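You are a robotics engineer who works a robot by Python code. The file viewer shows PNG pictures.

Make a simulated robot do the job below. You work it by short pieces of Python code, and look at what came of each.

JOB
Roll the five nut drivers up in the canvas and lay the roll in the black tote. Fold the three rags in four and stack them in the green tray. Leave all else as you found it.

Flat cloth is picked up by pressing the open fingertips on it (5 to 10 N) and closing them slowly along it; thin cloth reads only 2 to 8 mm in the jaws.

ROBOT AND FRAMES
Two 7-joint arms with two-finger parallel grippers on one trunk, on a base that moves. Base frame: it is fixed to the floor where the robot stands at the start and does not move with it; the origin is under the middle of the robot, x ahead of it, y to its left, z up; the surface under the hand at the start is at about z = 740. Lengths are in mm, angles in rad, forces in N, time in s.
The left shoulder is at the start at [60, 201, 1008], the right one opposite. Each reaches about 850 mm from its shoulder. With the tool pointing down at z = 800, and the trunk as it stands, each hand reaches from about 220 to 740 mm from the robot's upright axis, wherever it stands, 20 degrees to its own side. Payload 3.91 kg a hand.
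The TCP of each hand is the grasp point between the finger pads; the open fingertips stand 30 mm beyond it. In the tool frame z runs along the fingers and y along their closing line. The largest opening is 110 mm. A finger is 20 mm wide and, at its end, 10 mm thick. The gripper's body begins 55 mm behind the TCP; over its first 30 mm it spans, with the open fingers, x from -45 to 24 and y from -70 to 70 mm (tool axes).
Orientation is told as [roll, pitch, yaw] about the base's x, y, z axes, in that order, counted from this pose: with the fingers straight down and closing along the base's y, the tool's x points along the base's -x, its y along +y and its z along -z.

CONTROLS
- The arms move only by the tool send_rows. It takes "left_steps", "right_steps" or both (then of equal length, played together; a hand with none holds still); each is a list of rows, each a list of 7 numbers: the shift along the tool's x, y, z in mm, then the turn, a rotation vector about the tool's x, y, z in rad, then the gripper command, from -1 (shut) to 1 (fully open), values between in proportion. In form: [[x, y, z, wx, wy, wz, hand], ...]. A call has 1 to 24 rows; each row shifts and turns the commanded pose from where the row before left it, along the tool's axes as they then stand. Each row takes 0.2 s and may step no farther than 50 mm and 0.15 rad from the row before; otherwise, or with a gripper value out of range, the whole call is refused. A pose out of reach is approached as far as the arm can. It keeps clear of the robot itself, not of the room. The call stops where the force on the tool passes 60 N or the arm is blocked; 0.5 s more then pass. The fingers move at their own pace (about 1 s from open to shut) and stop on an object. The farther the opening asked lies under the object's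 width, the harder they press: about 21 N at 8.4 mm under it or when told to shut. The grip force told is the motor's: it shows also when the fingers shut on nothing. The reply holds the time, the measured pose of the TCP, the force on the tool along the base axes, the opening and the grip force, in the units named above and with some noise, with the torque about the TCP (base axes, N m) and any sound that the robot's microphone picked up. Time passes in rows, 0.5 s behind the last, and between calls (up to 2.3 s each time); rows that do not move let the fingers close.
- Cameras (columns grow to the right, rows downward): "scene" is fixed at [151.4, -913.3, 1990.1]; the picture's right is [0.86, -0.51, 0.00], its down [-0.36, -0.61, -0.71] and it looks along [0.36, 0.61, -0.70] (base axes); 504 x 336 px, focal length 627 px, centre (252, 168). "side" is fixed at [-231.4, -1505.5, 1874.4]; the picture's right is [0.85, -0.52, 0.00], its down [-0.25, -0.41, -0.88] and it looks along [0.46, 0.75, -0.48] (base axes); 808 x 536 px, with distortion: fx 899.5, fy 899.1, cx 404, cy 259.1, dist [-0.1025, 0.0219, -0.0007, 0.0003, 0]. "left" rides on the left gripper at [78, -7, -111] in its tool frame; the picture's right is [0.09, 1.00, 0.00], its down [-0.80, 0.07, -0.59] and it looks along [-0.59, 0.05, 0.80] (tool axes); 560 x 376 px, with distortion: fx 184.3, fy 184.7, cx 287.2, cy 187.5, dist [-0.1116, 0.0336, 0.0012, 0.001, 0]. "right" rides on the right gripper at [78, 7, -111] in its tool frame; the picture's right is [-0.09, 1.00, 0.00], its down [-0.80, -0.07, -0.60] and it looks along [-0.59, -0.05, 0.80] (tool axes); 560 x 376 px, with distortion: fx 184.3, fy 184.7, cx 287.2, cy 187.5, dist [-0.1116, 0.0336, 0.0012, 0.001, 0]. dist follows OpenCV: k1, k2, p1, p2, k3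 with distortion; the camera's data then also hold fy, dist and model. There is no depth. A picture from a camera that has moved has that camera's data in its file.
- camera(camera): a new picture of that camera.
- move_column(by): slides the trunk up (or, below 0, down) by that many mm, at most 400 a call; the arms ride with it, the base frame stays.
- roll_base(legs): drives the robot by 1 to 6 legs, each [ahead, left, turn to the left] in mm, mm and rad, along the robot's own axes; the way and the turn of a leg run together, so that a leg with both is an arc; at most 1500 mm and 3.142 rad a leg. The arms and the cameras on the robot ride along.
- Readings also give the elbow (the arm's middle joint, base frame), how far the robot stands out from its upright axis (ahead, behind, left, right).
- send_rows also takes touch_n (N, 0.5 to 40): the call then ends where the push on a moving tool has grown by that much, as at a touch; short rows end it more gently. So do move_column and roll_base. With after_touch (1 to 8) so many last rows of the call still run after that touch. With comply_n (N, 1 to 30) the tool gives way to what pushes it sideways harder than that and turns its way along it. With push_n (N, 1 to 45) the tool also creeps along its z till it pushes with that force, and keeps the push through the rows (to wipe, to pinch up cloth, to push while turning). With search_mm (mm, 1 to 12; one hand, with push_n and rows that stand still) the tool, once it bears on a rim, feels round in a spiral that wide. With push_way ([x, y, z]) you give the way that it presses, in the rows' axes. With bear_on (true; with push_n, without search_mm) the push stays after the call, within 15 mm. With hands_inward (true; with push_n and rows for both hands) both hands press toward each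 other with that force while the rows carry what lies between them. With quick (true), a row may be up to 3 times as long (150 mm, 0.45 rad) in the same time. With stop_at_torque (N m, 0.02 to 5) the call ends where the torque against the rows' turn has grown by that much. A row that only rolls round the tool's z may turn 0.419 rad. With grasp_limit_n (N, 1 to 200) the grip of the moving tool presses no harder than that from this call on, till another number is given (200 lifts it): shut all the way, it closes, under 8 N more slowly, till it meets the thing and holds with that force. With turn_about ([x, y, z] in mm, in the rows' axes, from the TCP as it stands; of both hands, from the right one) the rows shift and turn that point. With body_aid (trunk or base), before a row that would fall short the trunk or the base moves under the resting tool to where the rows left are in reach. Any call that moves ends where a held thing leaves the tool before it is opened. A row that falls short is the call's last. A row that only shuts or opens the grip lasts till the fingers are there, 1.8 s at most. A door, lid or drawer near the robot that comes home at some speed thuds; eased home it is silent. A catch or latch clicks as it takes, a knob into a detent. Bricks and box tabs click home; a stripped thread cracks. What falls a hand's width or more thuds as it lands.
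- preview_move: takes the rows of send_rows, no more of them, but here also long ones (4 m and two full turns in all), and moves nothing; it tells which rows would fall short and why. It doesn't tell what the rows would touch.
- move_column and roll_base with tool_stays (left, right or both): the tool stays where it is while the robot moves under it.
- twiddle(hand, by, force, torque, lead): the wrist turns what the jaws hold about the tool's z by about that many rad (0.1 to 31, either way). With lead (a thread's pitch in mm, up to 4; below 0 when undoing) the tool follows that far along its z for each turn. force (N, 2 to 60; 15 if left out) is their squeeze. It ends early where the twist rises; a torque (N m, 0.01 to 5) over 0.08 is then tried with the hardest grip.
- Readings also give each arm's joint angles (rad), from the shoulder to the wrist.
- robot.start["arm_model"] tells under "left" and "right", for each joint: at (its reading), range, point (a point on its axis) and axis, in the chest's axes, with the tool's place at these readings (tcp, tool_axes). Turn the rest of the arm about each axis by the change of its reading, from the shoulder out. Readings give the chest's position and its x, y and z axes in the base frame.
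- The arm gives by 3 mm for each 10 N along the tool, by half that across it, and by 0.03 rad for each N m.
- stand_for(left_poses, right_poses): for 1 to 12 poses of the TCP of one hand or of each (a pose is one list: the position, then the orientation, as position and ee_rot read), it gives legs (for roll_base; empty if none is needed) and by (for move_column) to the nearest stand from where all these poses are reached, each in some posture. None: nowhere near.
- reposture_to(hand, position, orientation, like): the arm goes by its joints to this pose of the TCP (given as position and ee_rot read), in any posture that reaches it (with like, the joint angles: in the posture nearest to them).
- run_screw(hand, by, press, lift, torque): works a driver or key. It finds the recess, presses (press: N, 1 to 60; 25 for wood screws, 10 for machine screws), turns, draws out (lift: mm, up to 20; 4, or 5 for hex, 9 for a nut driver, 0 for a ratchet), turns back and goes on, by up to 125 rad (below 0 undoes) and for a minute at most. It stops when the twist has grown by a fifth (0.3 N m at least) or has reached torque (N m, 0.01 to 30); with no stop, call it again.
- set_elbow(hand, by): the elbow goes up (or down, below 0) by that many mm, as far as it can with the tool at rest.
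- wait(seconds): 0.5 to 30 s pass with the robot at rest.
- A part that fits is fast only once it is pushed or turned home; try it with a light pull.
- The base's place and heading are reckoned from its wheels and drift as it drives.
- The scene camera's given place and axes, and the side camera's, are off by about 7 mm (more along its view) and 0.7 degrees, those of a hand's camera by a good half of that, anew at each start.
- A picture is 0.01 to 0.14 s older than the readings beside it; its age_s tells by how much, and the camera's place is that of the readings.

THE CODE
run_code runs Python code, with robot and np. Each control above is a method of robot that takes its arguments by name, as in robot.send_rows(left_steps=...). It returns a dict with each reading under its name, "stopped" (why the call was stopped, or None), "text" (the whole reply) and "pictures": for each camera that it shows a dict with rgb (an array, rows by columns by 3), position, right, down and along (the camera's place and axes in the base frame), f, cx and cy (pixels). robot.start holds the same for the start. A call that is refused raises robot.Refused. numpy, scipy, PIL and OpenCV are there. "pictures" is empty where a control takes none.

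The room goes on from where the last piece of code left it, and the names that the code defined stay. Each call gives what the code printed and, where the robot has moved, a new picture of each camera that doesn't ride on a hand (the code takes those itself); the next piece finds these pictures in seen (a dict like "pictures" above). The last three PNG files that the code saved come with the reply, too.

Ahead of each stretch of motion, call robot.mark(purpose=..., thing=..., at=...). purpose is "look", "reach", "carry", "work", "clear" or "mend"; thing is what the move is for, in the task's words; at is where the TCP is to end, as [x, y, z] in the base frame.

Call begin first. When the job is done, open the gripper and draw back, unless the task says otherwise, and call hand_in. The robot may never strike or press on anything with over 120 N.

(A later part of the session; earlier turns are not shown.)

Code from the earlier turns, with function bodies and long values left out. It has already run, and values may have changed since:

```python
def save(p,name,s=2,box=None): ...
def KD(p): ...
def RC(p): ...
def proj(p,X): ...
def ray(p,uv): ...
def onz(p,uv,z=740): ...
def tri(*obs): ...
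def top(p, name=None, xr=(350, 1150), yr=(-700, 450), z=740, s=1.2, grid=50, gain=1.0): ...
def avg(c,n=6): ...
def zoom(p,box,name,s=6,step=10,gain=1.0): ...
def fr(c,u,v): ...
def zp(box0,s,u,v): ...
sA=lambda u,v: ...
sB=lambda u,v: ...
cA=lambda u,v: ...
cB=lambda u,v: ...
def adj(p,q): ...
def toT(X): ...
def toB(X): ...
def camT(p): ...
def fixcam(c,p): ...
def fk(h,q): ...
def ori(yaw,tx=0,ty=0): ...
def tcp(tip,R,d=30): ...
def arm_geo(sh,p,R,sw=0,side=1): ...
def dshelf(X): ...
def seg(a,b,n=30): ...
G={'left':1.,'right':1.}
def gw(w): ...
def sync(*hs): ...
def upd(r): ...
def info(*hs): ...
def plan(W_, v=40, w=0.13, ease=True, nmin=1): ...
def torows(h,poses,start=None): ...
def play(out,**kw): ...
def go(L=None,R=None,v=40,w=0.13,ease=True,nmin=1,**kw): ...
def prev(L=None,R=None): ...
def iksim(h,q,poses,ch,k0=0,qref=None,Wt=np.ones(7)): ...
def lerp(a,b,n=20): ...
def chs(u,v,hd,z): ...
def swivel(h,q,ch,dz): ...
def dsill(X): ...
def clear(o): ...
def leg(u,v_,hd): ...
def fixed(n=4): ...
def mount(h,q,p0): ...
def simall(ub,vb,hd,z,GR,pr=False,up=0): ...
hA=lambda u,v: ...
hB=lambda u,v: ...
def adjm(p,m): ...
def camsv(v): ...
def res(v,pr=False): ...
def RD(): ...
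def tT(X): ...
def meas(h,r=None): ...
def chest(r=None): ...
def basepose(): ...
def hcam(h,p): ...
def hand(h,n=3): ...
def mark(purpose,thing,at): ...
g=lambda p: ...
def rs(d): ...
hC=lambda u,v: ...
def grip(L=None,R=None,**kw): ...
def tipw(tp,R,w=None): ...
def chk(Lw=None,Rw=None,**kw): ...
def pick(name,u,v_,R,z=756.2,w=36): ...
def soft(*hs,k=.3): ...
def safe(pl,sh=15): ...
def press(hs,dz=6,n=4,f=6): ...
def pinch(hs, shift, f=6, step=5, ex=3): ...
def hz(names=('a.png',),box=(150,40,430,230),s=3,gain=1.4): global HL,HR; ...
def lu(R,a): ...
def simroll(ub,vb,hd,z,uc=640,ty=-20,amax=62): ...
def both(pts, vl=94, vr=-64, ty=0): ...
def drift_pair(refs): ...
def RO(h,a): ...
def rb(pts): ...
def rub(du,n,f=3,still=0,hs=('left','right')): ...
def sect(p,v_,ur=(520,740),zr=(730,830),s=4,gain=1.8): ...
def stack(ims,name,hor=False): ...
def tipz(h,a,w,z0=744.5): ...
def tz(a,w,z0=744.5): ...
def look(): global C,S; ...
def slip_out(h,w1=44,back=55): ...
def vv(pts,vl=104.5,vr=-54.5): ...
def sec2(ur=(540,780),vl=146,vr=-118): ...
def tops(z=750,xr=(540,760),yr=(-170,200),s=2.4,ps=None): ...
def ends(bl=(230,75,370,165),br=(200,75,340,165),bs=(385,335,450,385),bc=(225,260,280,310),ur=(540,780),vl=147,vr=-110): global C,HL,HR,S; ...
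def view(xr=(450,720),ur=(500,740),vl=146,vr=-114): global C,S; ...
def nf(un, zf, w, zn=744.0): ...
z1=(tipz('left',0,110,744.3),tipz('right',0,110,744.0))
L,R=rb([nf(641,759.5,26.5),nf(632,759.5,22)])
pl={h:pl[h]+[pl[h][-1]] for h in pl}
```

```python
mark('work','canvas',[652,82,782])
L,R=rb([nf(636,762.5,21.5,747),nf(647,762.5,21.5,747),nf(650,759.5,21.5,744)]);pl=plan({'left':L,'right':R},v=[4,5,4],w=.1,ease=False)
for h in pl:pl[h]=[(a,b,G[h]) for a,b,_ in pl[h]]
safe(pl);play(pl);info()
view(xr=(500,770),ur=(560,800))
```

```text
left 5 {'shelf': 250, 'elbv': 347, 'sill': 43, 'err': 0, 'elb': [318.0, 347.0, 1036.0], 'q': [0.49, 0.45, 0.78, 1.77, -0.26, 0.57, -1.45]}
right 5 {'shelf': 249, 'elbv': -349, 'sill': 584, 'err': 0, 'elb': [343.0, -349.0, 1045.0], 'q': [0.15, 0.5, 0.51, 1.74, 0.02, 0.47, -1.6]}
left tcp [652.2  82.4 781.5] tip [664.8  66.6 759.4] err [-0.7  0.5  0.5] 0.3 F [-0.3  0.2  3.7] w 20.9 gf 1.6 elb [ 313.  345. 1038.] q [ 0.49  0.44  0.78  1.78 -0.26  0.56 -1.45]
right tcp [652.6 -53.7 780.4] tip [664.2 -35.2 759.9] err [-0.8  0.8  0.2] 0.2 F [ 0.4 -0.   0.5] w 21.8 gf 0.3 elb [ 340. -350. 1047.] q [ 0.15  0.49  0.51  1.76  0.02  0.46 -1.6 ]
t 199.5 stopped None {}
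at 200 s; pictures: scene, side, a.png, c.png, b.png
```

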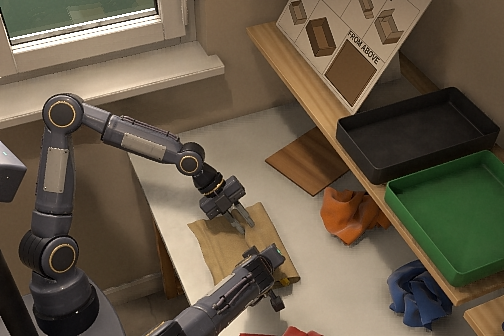

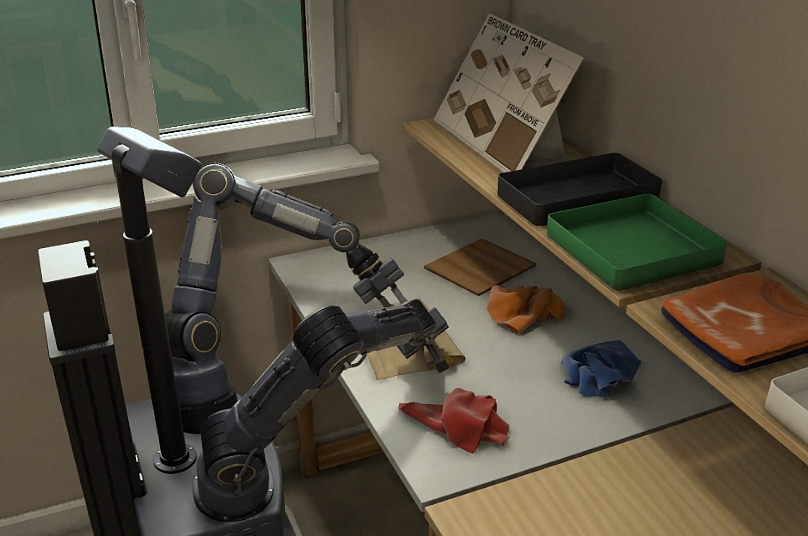

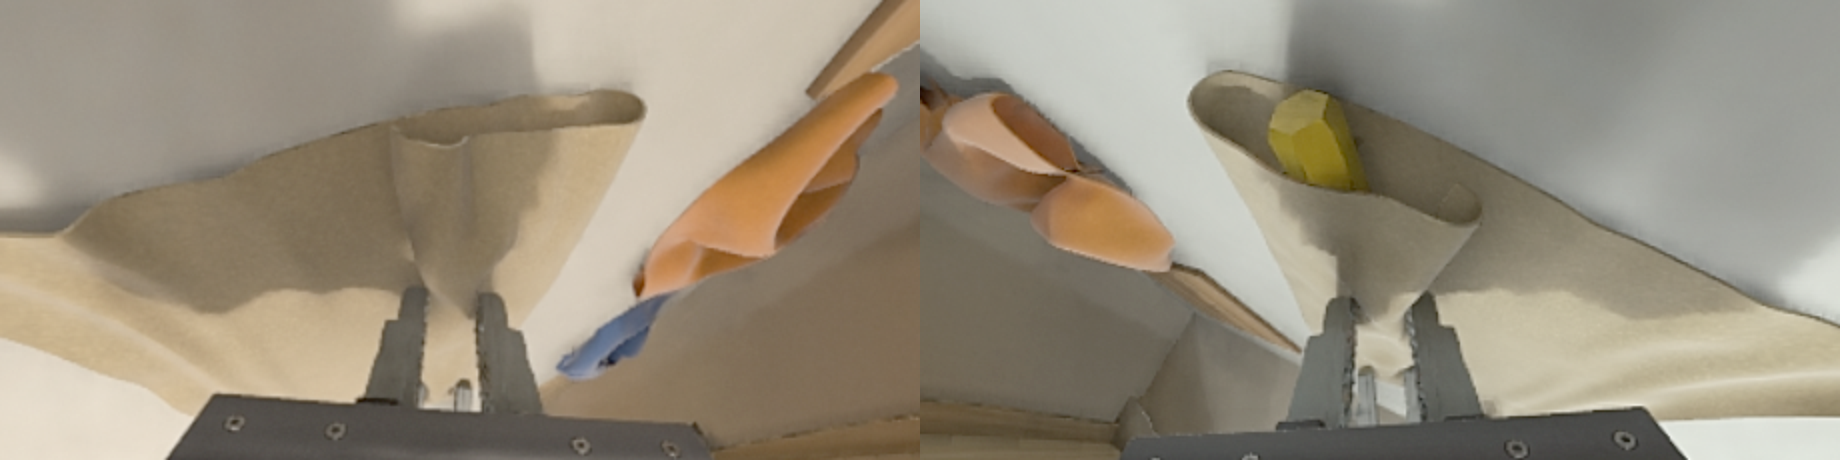

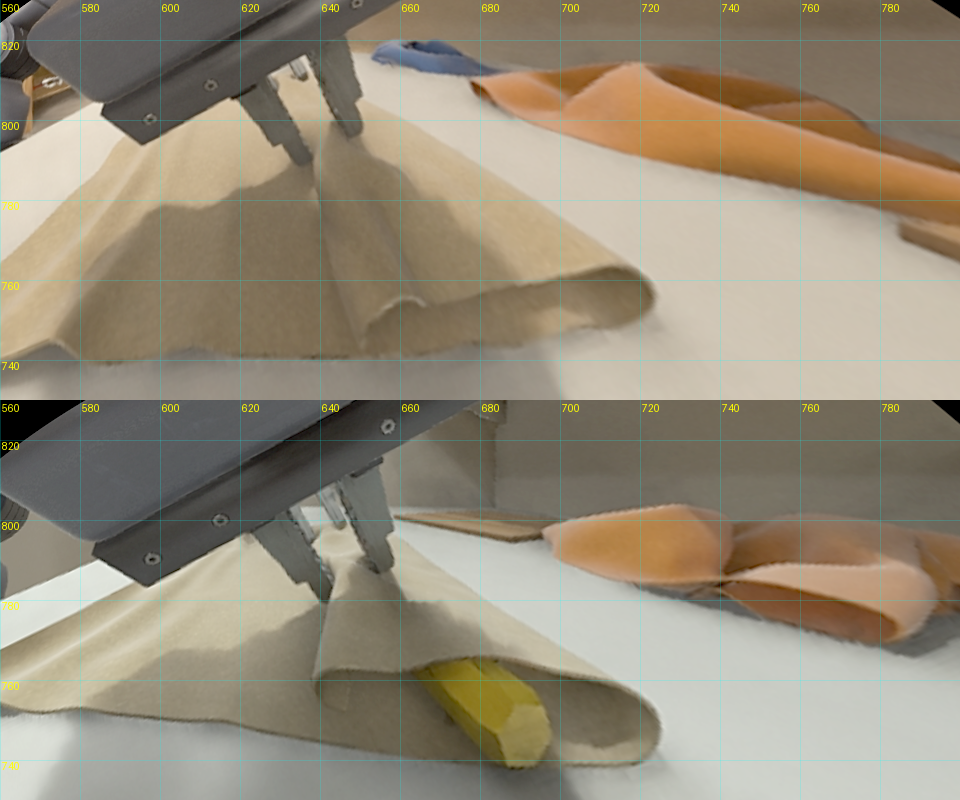

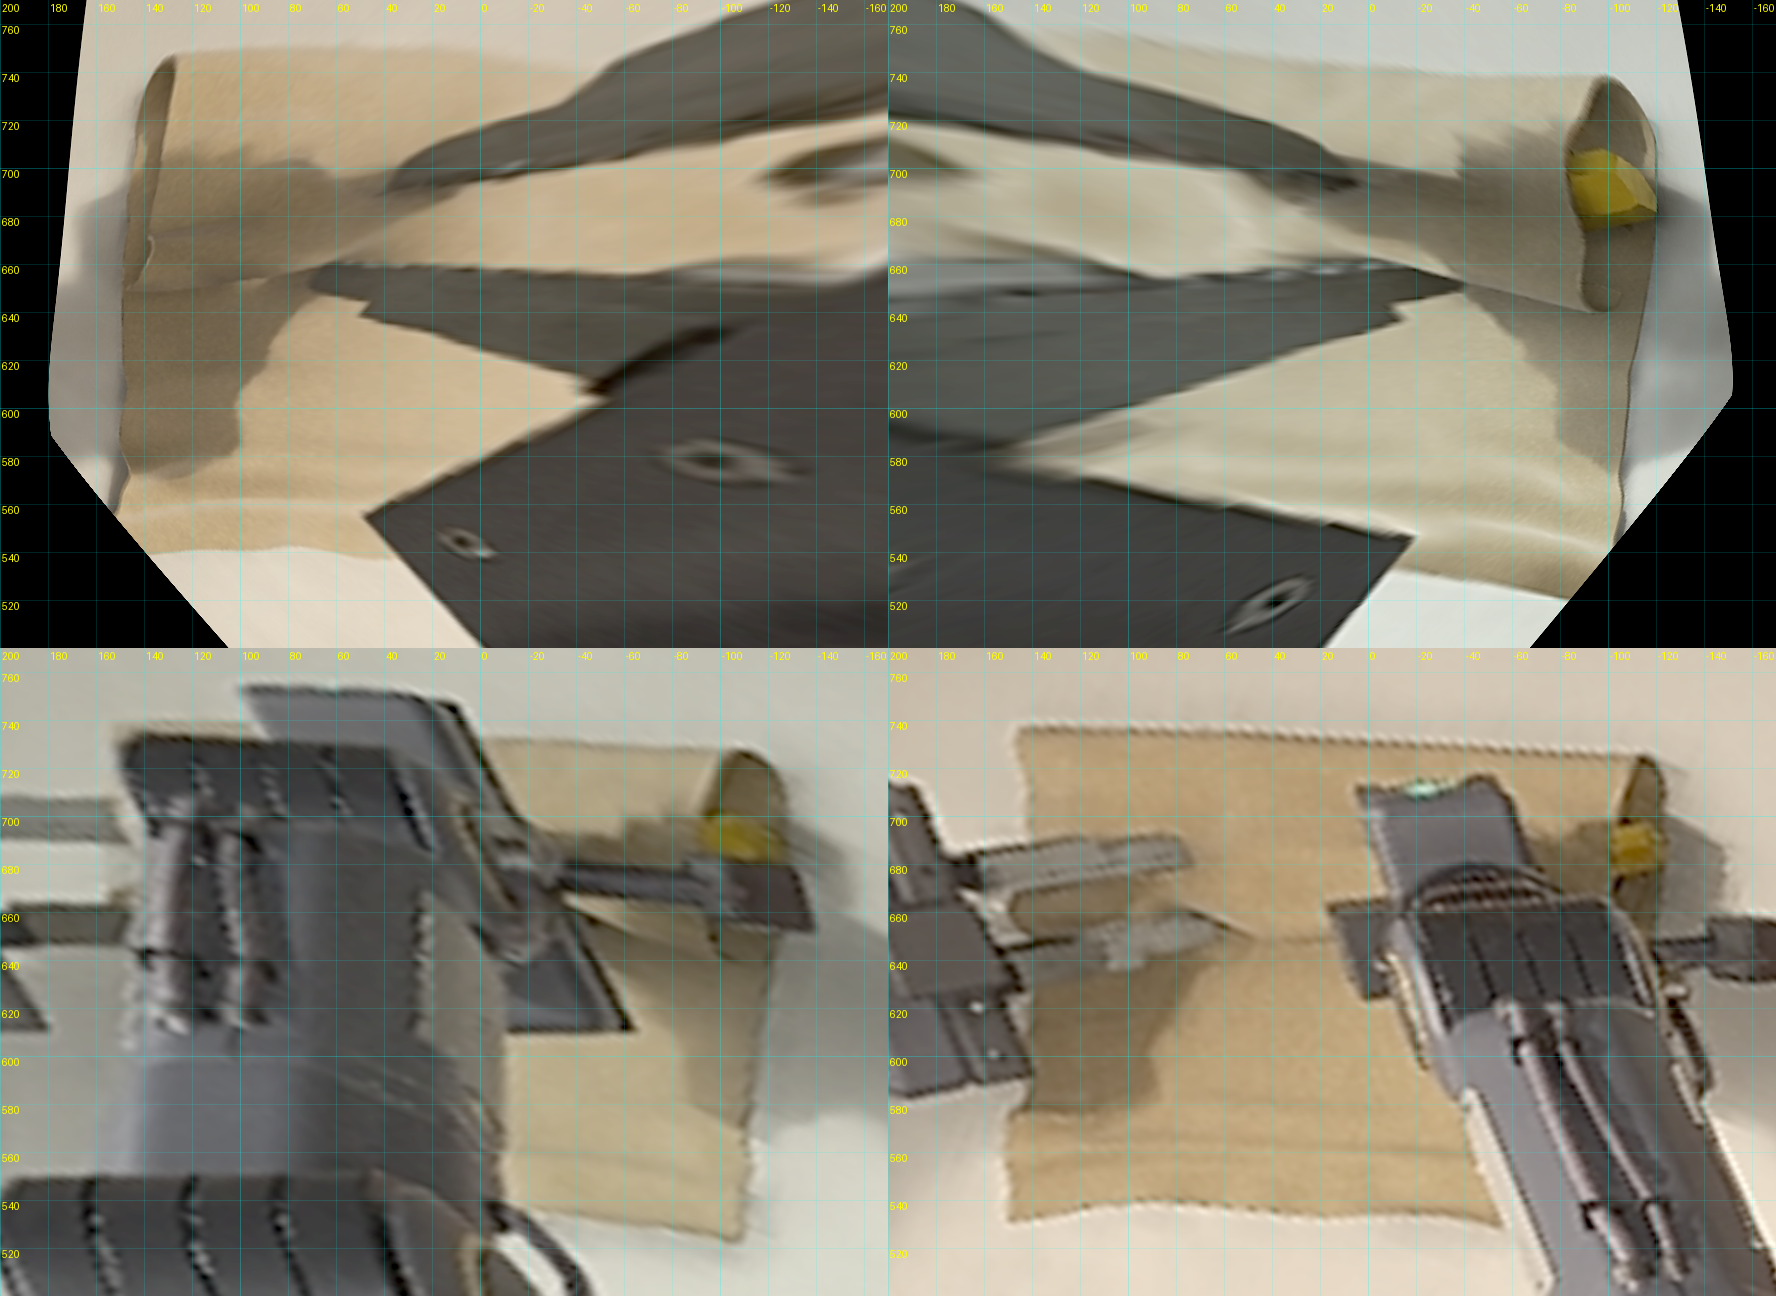

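```python
mark('work','canvas',[616,82,782])
cy=[(673.5,761),(668.2,762),(657.6,762.7),(647,761.5),(640.5,759.6)]
L,R=rb([nf(u-27.4,z,21.5,z-15.5) for u,z in cy]);pl=plan({'left':L,'right':R},v=[3.5,4,5,5,5],w=.1,ease=False)
for h in pl:pl[h]=[(a,b,G[h]) for a,b,_ in pl[h]]
safe(pl);play(pl);info()
view(xr=(500,770),ur=(560,800))
```

```text
left 9 {'shelf': 253, 'elbv': 347, 'sill': 44, 'err': 0, 'elb': [287.0, 346.0, 1050.0], 'q': [0.57, 0.36, 0.84, 1.9, -0.19, 0.52, -1.48]}
right 9 {'shelf': 251, 'elbv': -350, 'sill': 584, 'err': 0, 'elb': [316.0, -354.0, 1057.0], 'q': [0.18, 0.41, 0.54, 1.88, 0.06, 0.41, -1.6]}
left tcp [616.   82.3 781.2] tip [628.7  66.5 759. ] err [-0.   0.4  0.1] 0.4 F [0.8 0.4 1.6] w 23.1 gf 0.0 elb [ 283.  343. 1052.] q [ 0.57  0.35  0.84  1.91 -0.19  0.52 -1.48]
right tcp [615.7 -54.  780.7] tip [627.5 -35.5 760.2] err [-0.8  0.5  0.4] 0.3 F [ 0.4 -0.1  0.3] w 21.8 gf 0.1 elb [ 313. -356. 1058.] q [ 0.18  0.4   0.55  1.89  0.06  0.4  -1.6 ]
t 201.8 stopped None {}
at 202 s; pictures: scene, side, a.png, c.png, b.png
```

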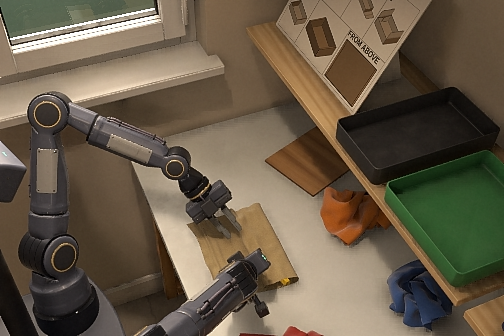

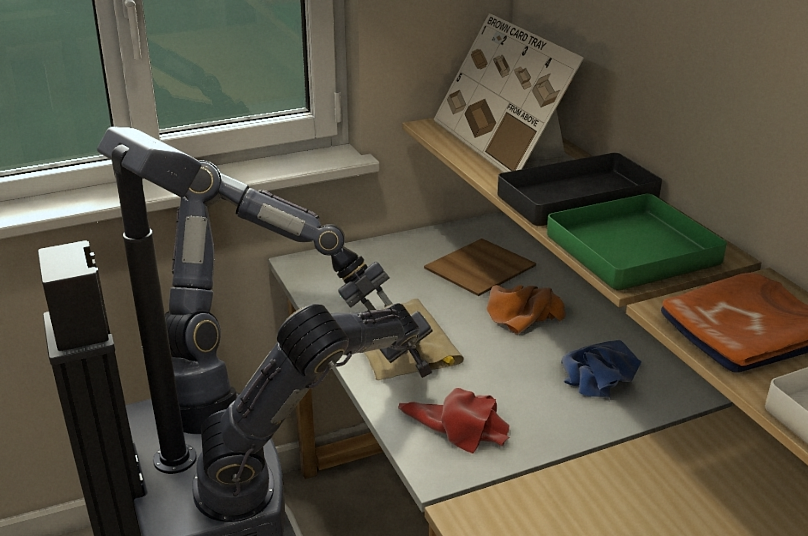

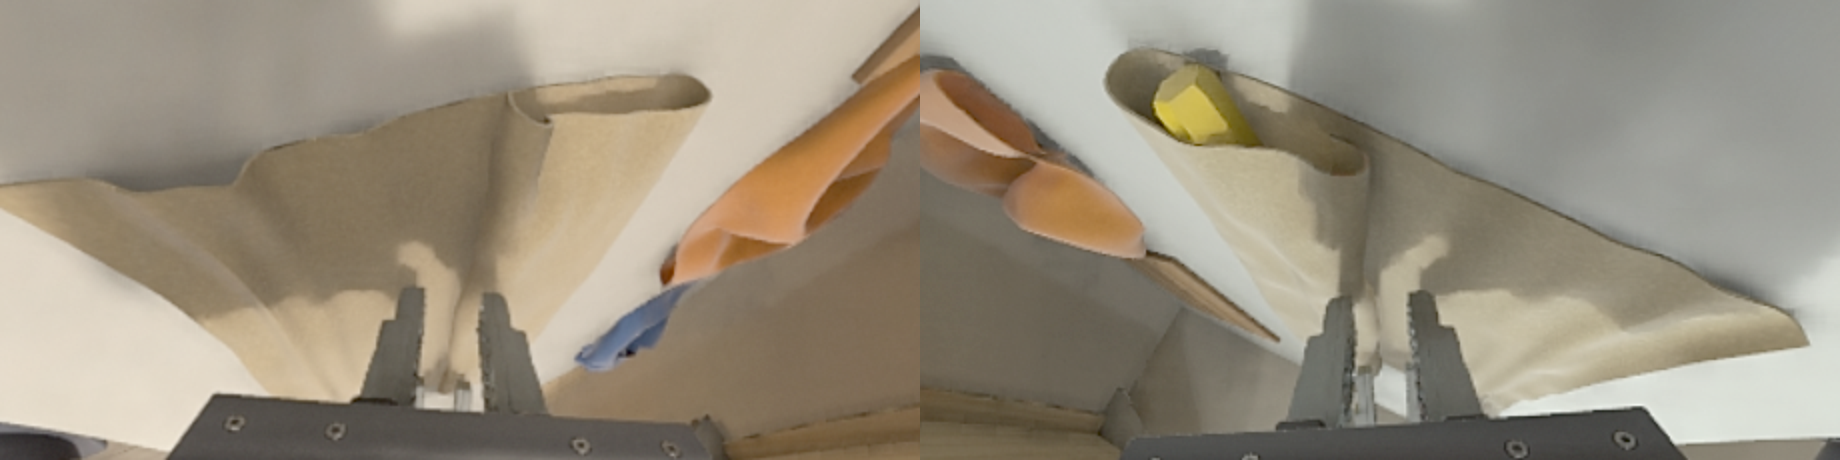

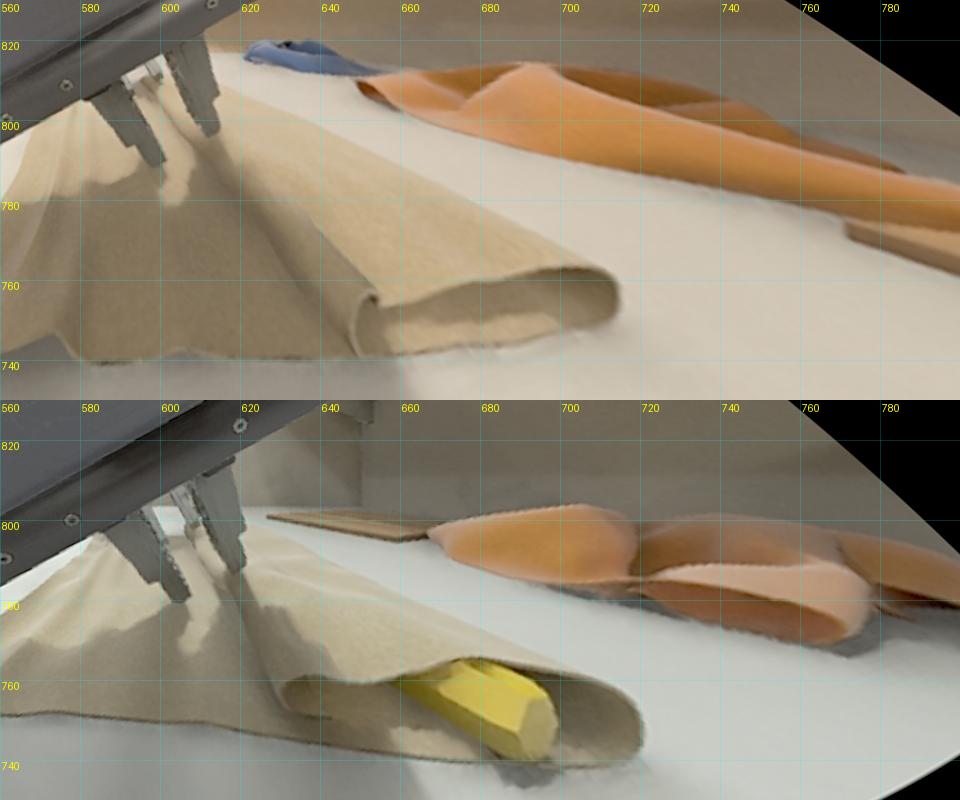

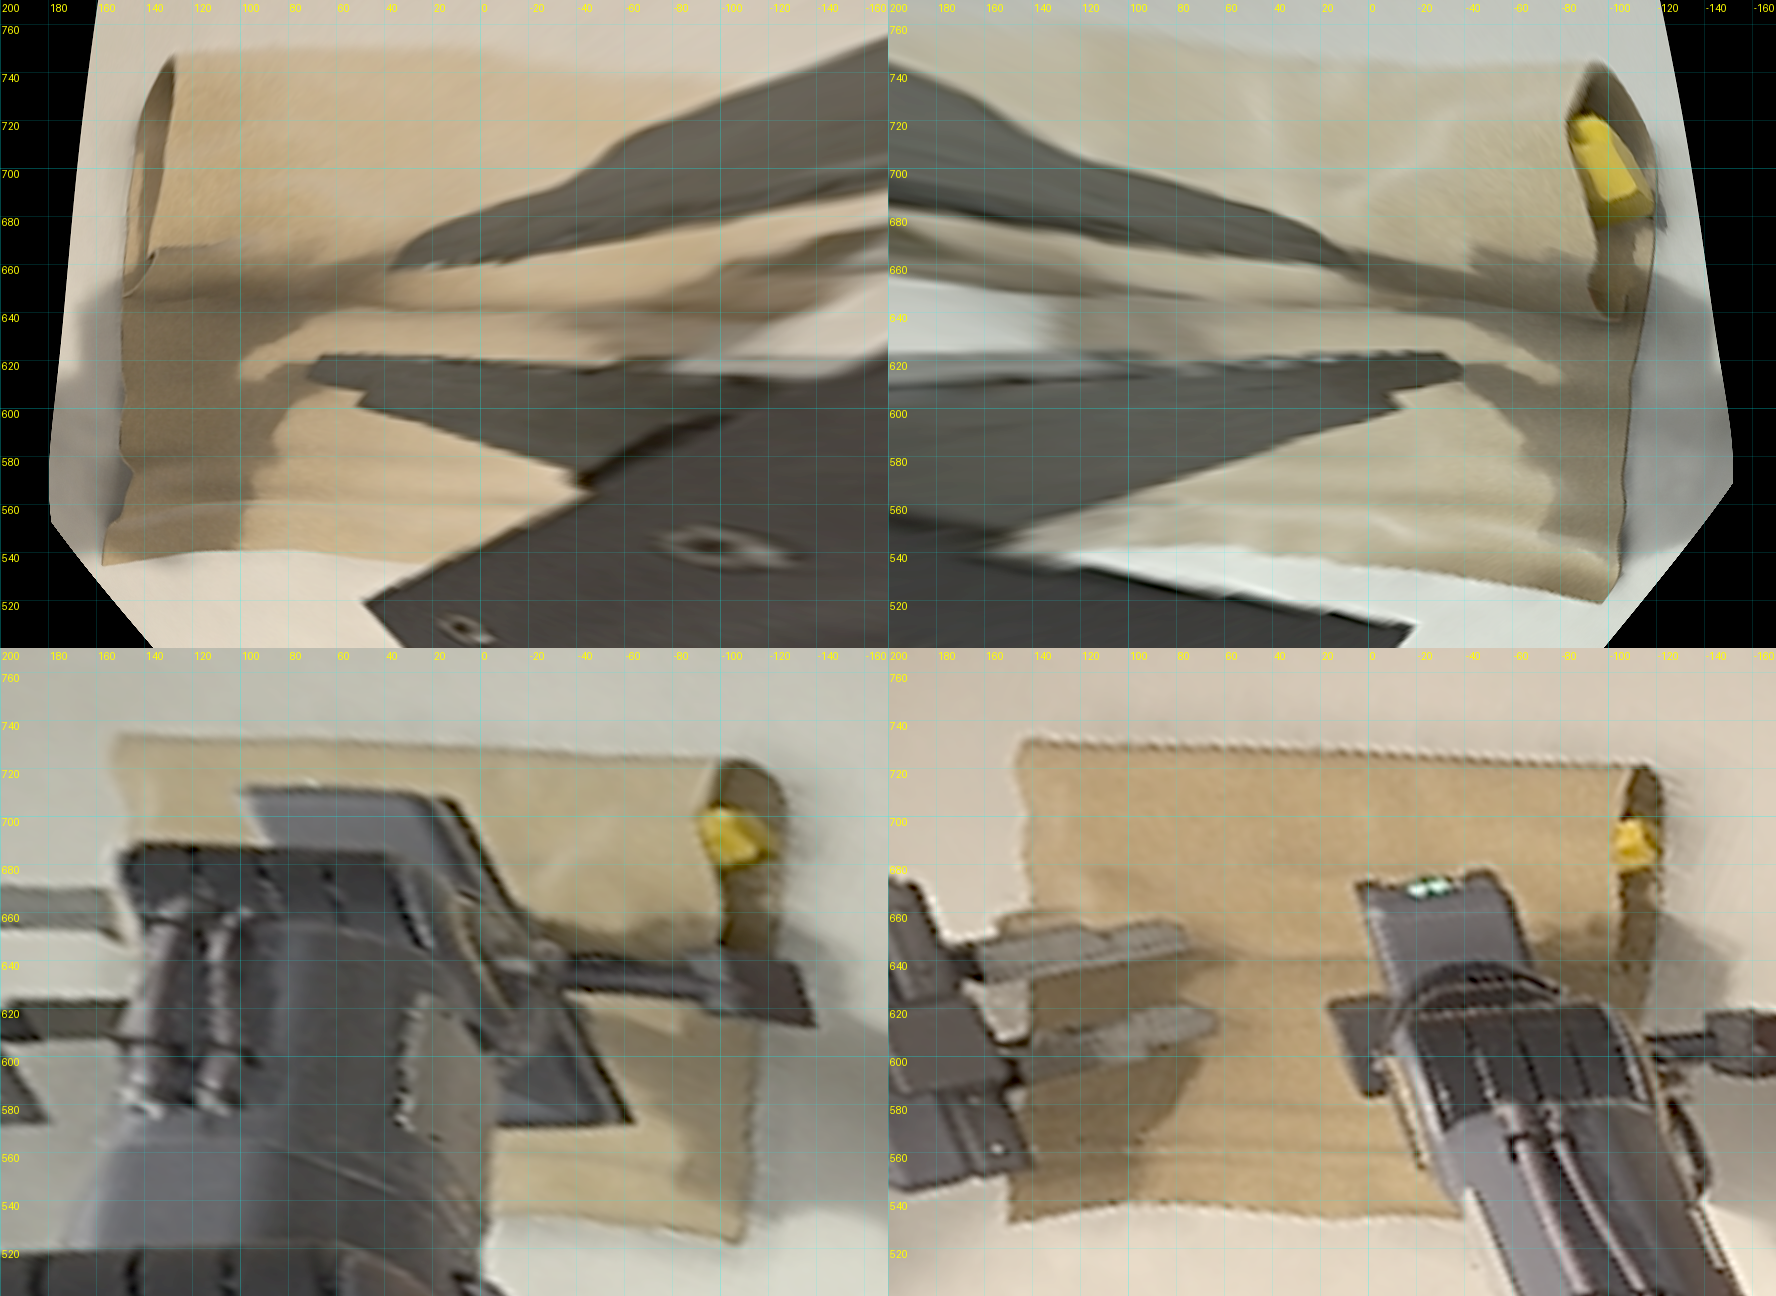

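```python
def lo(z): return (tipz('left',0,20,z),tipz('right',0,20,z))
mark('work','canvas',[560,82,790])
L,R=rb([nf(622,775,22,760),((705,698),lo(776),0,20),((727,720),lo(767),0,20)]);pl=plan({'left':L,'right':R},v=[12,25,12]);safe(pl);play(pl);soft()
L,R=rb([((724,717),lo(760.2),0,20),((712,705),lo(760),0,20),((640,636),lo(760),0,20)]);pl=plan({'left':L,'right':R},v=[5,8,13]);safe(pl);play(pl);info()
view(xr=(480,750),ur=(540,780))
```

```text
left 9 {'shelf': 90, 'elbv': 345, 'sill': 48, 'err': 0, 'elb': [434.0, 299.0, 969.0], 'q': [0.19, 0.84, 0.65, 0.96, -0.27, 1.39, -1.26]}
right 9 {'shelf': 103, 'elbv': -301, 'sill': 584, 'err': 0, 'elb': [434.0, -301.0, 989.0], 'q': [-0.01, 0.83, 0.39, 1.01, 0.02, 1.25, -1.31]}
left 10 {'shelf': 92, 'elbv': 333, 'sill': 49, 'err': 0, 'elb': [367.0, 333.0, 1015.0], 'q': [0.34, 0.6, 0.71, 1.43, -0.19, 1.18, -1.24]}
right 10 {'shelf': 106, 'elbv': -303, 'sill': 583, 'err': 0, 'elb': [375.0, -332.0, 1032.0], 'q': [0.06, 0.6, 0.44, 1.45, 0.07, 1.04, -1.31]}
left tcp [639.8  81.2 791.8] tip [640.   65.3 766.4] err [-0.2 -0.7  1.1] 0.3 F [ 0.7 -0.9  4.9] w 20.2 gf 0.0 elb [ 362.  331. 1018.] q [ 0.34  0.59  0.7   1.44 -0.18  1.18 -1.24]
right tcp [636.1 -54.7 789.6] tip [636.2 -36.1 766. ] err [ 0.1 -0.2 -0.2] 0.3 F [ 0.5 -0.1  0.4] w 19.8 gf 0.1 elb [ 372. -335. 1033.] q [ 0.07  0.59  0.44  1.46  0.07  1.04 -1.31]
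t 206.6 stopped None {}
at 207 s; pictures: scene, side, a.png, c.png, b.png
```

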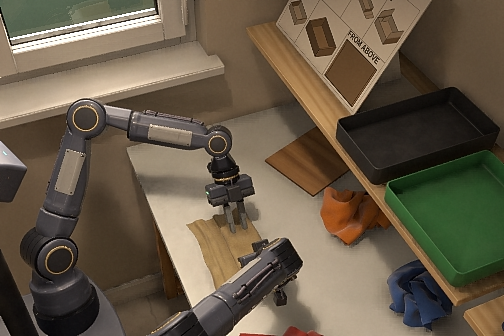

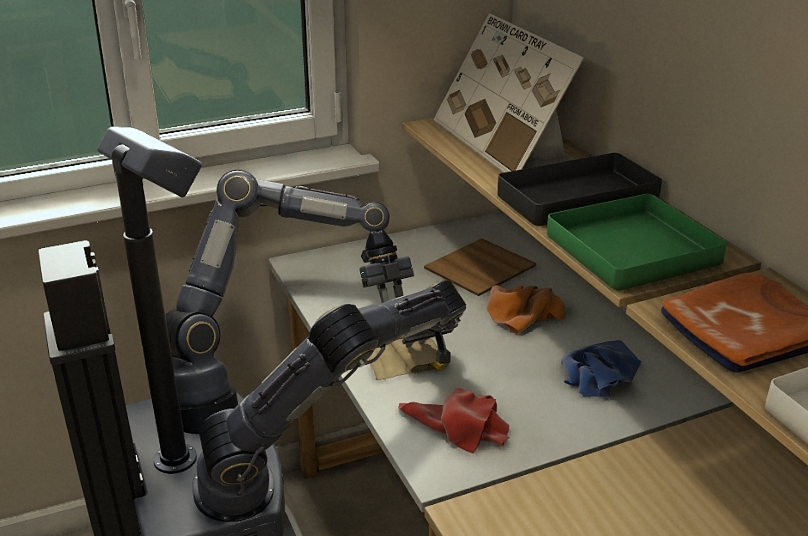

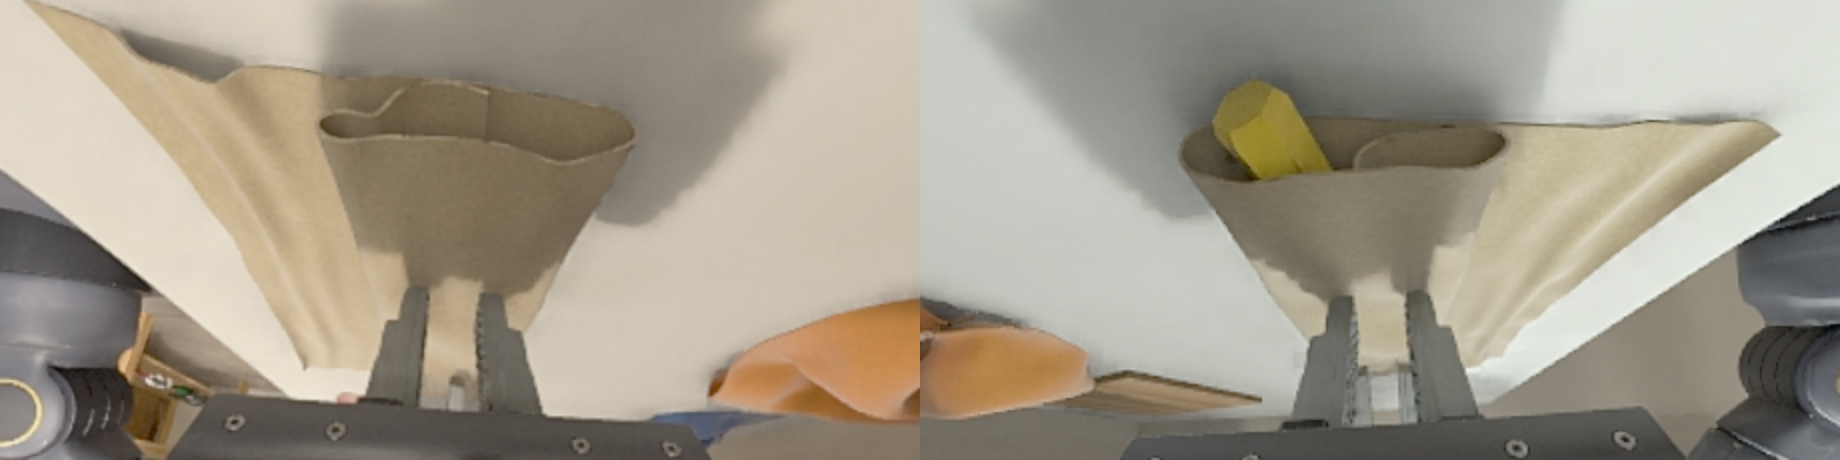

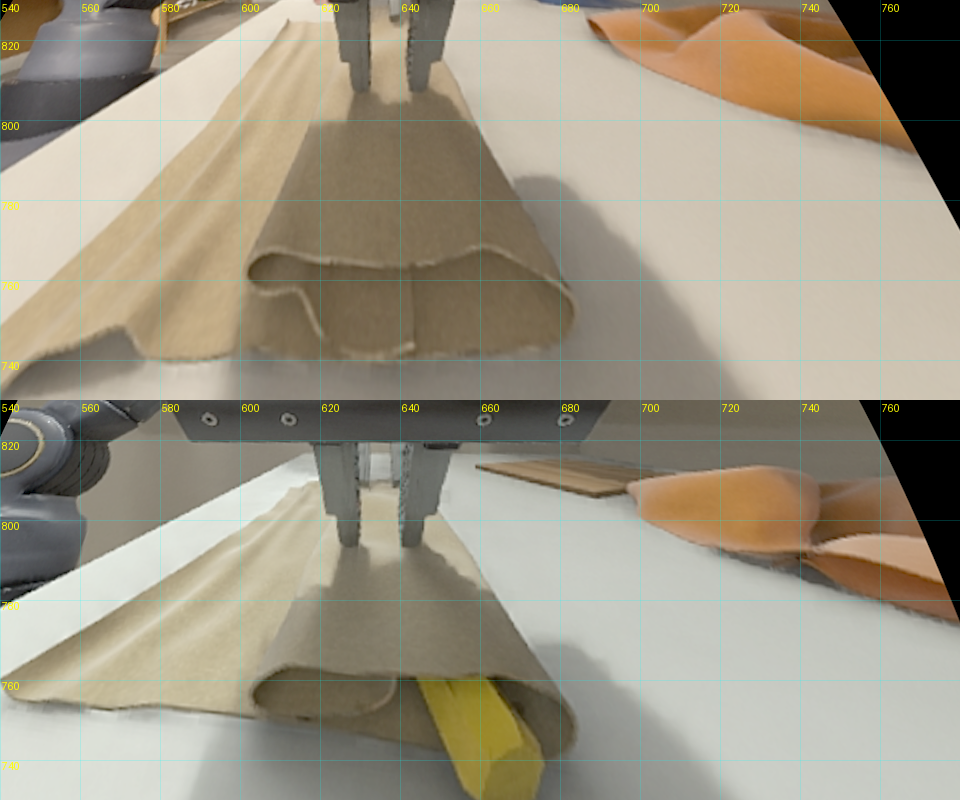

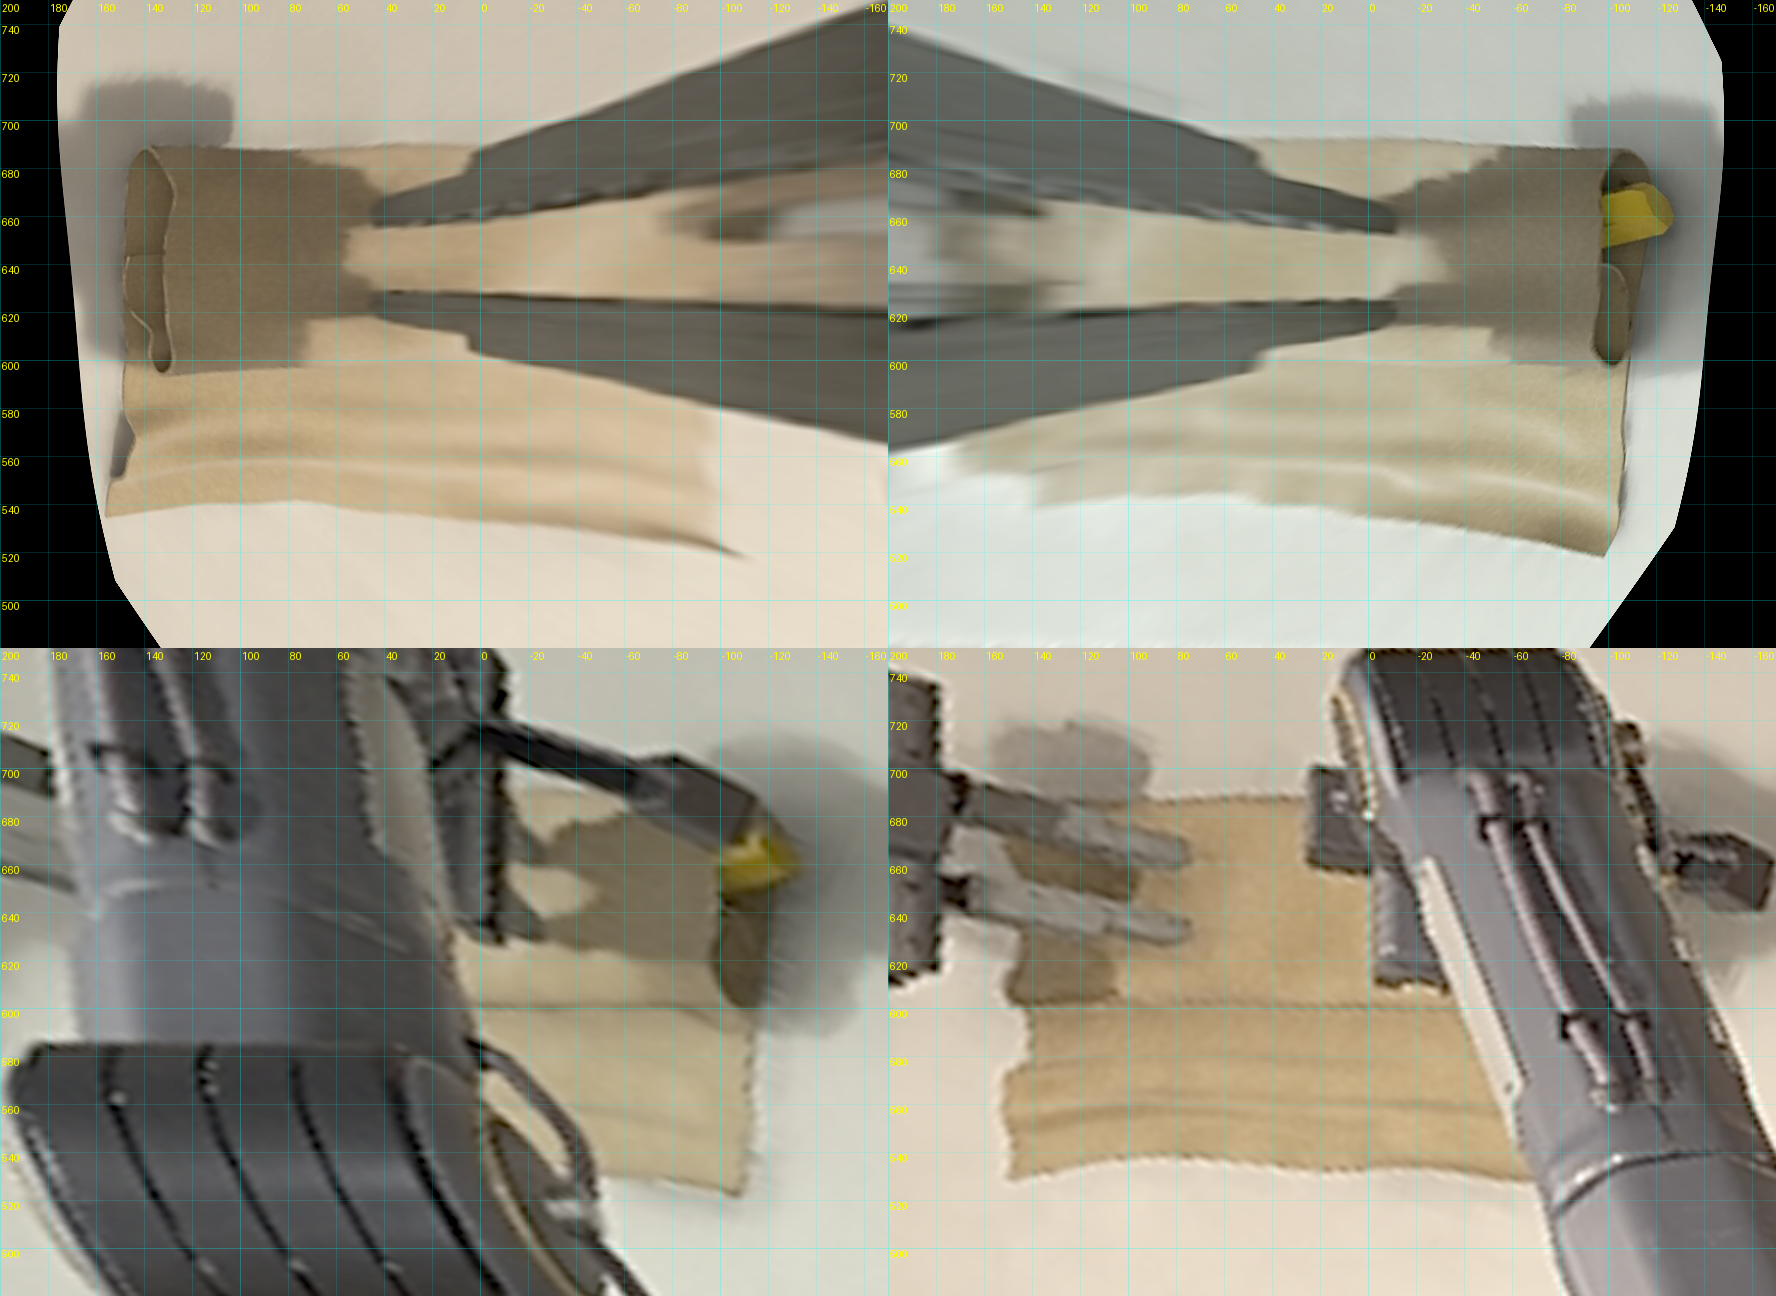

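```python
mark('work','canvas',[696,82,791])
L,R=rb([((696,692),lo(760),0,20)]);pl=plan({'left':L,'right':R},v=12);safe(pl);play(pl)
L,R=rb([((695,691),lo(771),0,24),((678,676),lo(773),0,106)]);pl=plan({'left':L,'right':R},v=[8,4.5]);safe(pl);play(pl);info()
view(xr=(480,750),ur=(540,780))
```

```text
left 6 {'shelf': 120, 'elbv': 331, 'sill': 50, 'err': 0, 'elb': [411.0, 315.0, 987.0], 'q': [0.25, 0.75, 0.66, 1.16, -0.24, 1.3, -1.25]}
right 6 {'shelf': 130, 'elbv': -315, 'sill': 584, 'err': 0, 'elb': [415.0, -315.0, 1003.0], 'q': [0.02, 0.75, 0.41, 1.19, 0.02, 1.16, -1.31]}
left 7 {'shelf': 116, 'elbv': 319, 'sill': 60, 'err': 0, 'elb': [395.0, 319.0, 1000.0], 'q': [0.26, 0.69, 0.67, 1.23, -0.21, 1.29, -1.24]}
right 7 {'shelf': 126, 'elbv': -315, 'sill': 584, 'err': 0, 'elb': [401.0, -320.0, 1015.0], 'q': [0.03, 0.7, 0.42, 1.24, 0.04, 1.16, -1.29]}
left tcp [678.2  81.1 803.6] tip [678.3  65.2 778.2] err [ 0.2 -0.8 -0.1] 0.2 F [-0.3  0.2  0.4] w 106.5 gf 0.1 elb [ 391.  318. 1002.] q [ 0.26  0.68  0.67  1.24 -0.21  1.28 -1.24]
right tcp [676.3 -54.5 802.9] tip [676.3 -36.  779.3] err [ 0.3 -0.1  0.1] 0.2 F [0.5 0.1 0.3] w 105.8 gf 0.1 elb [ 399. -321. 1017.] q [ 0.03  0.69  0.43  1.25  0.04  1.15 -1.29]
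t 209.9 stopped None {}
at 210 s; pictures: scene, side, a.png, c.png, b.png
```

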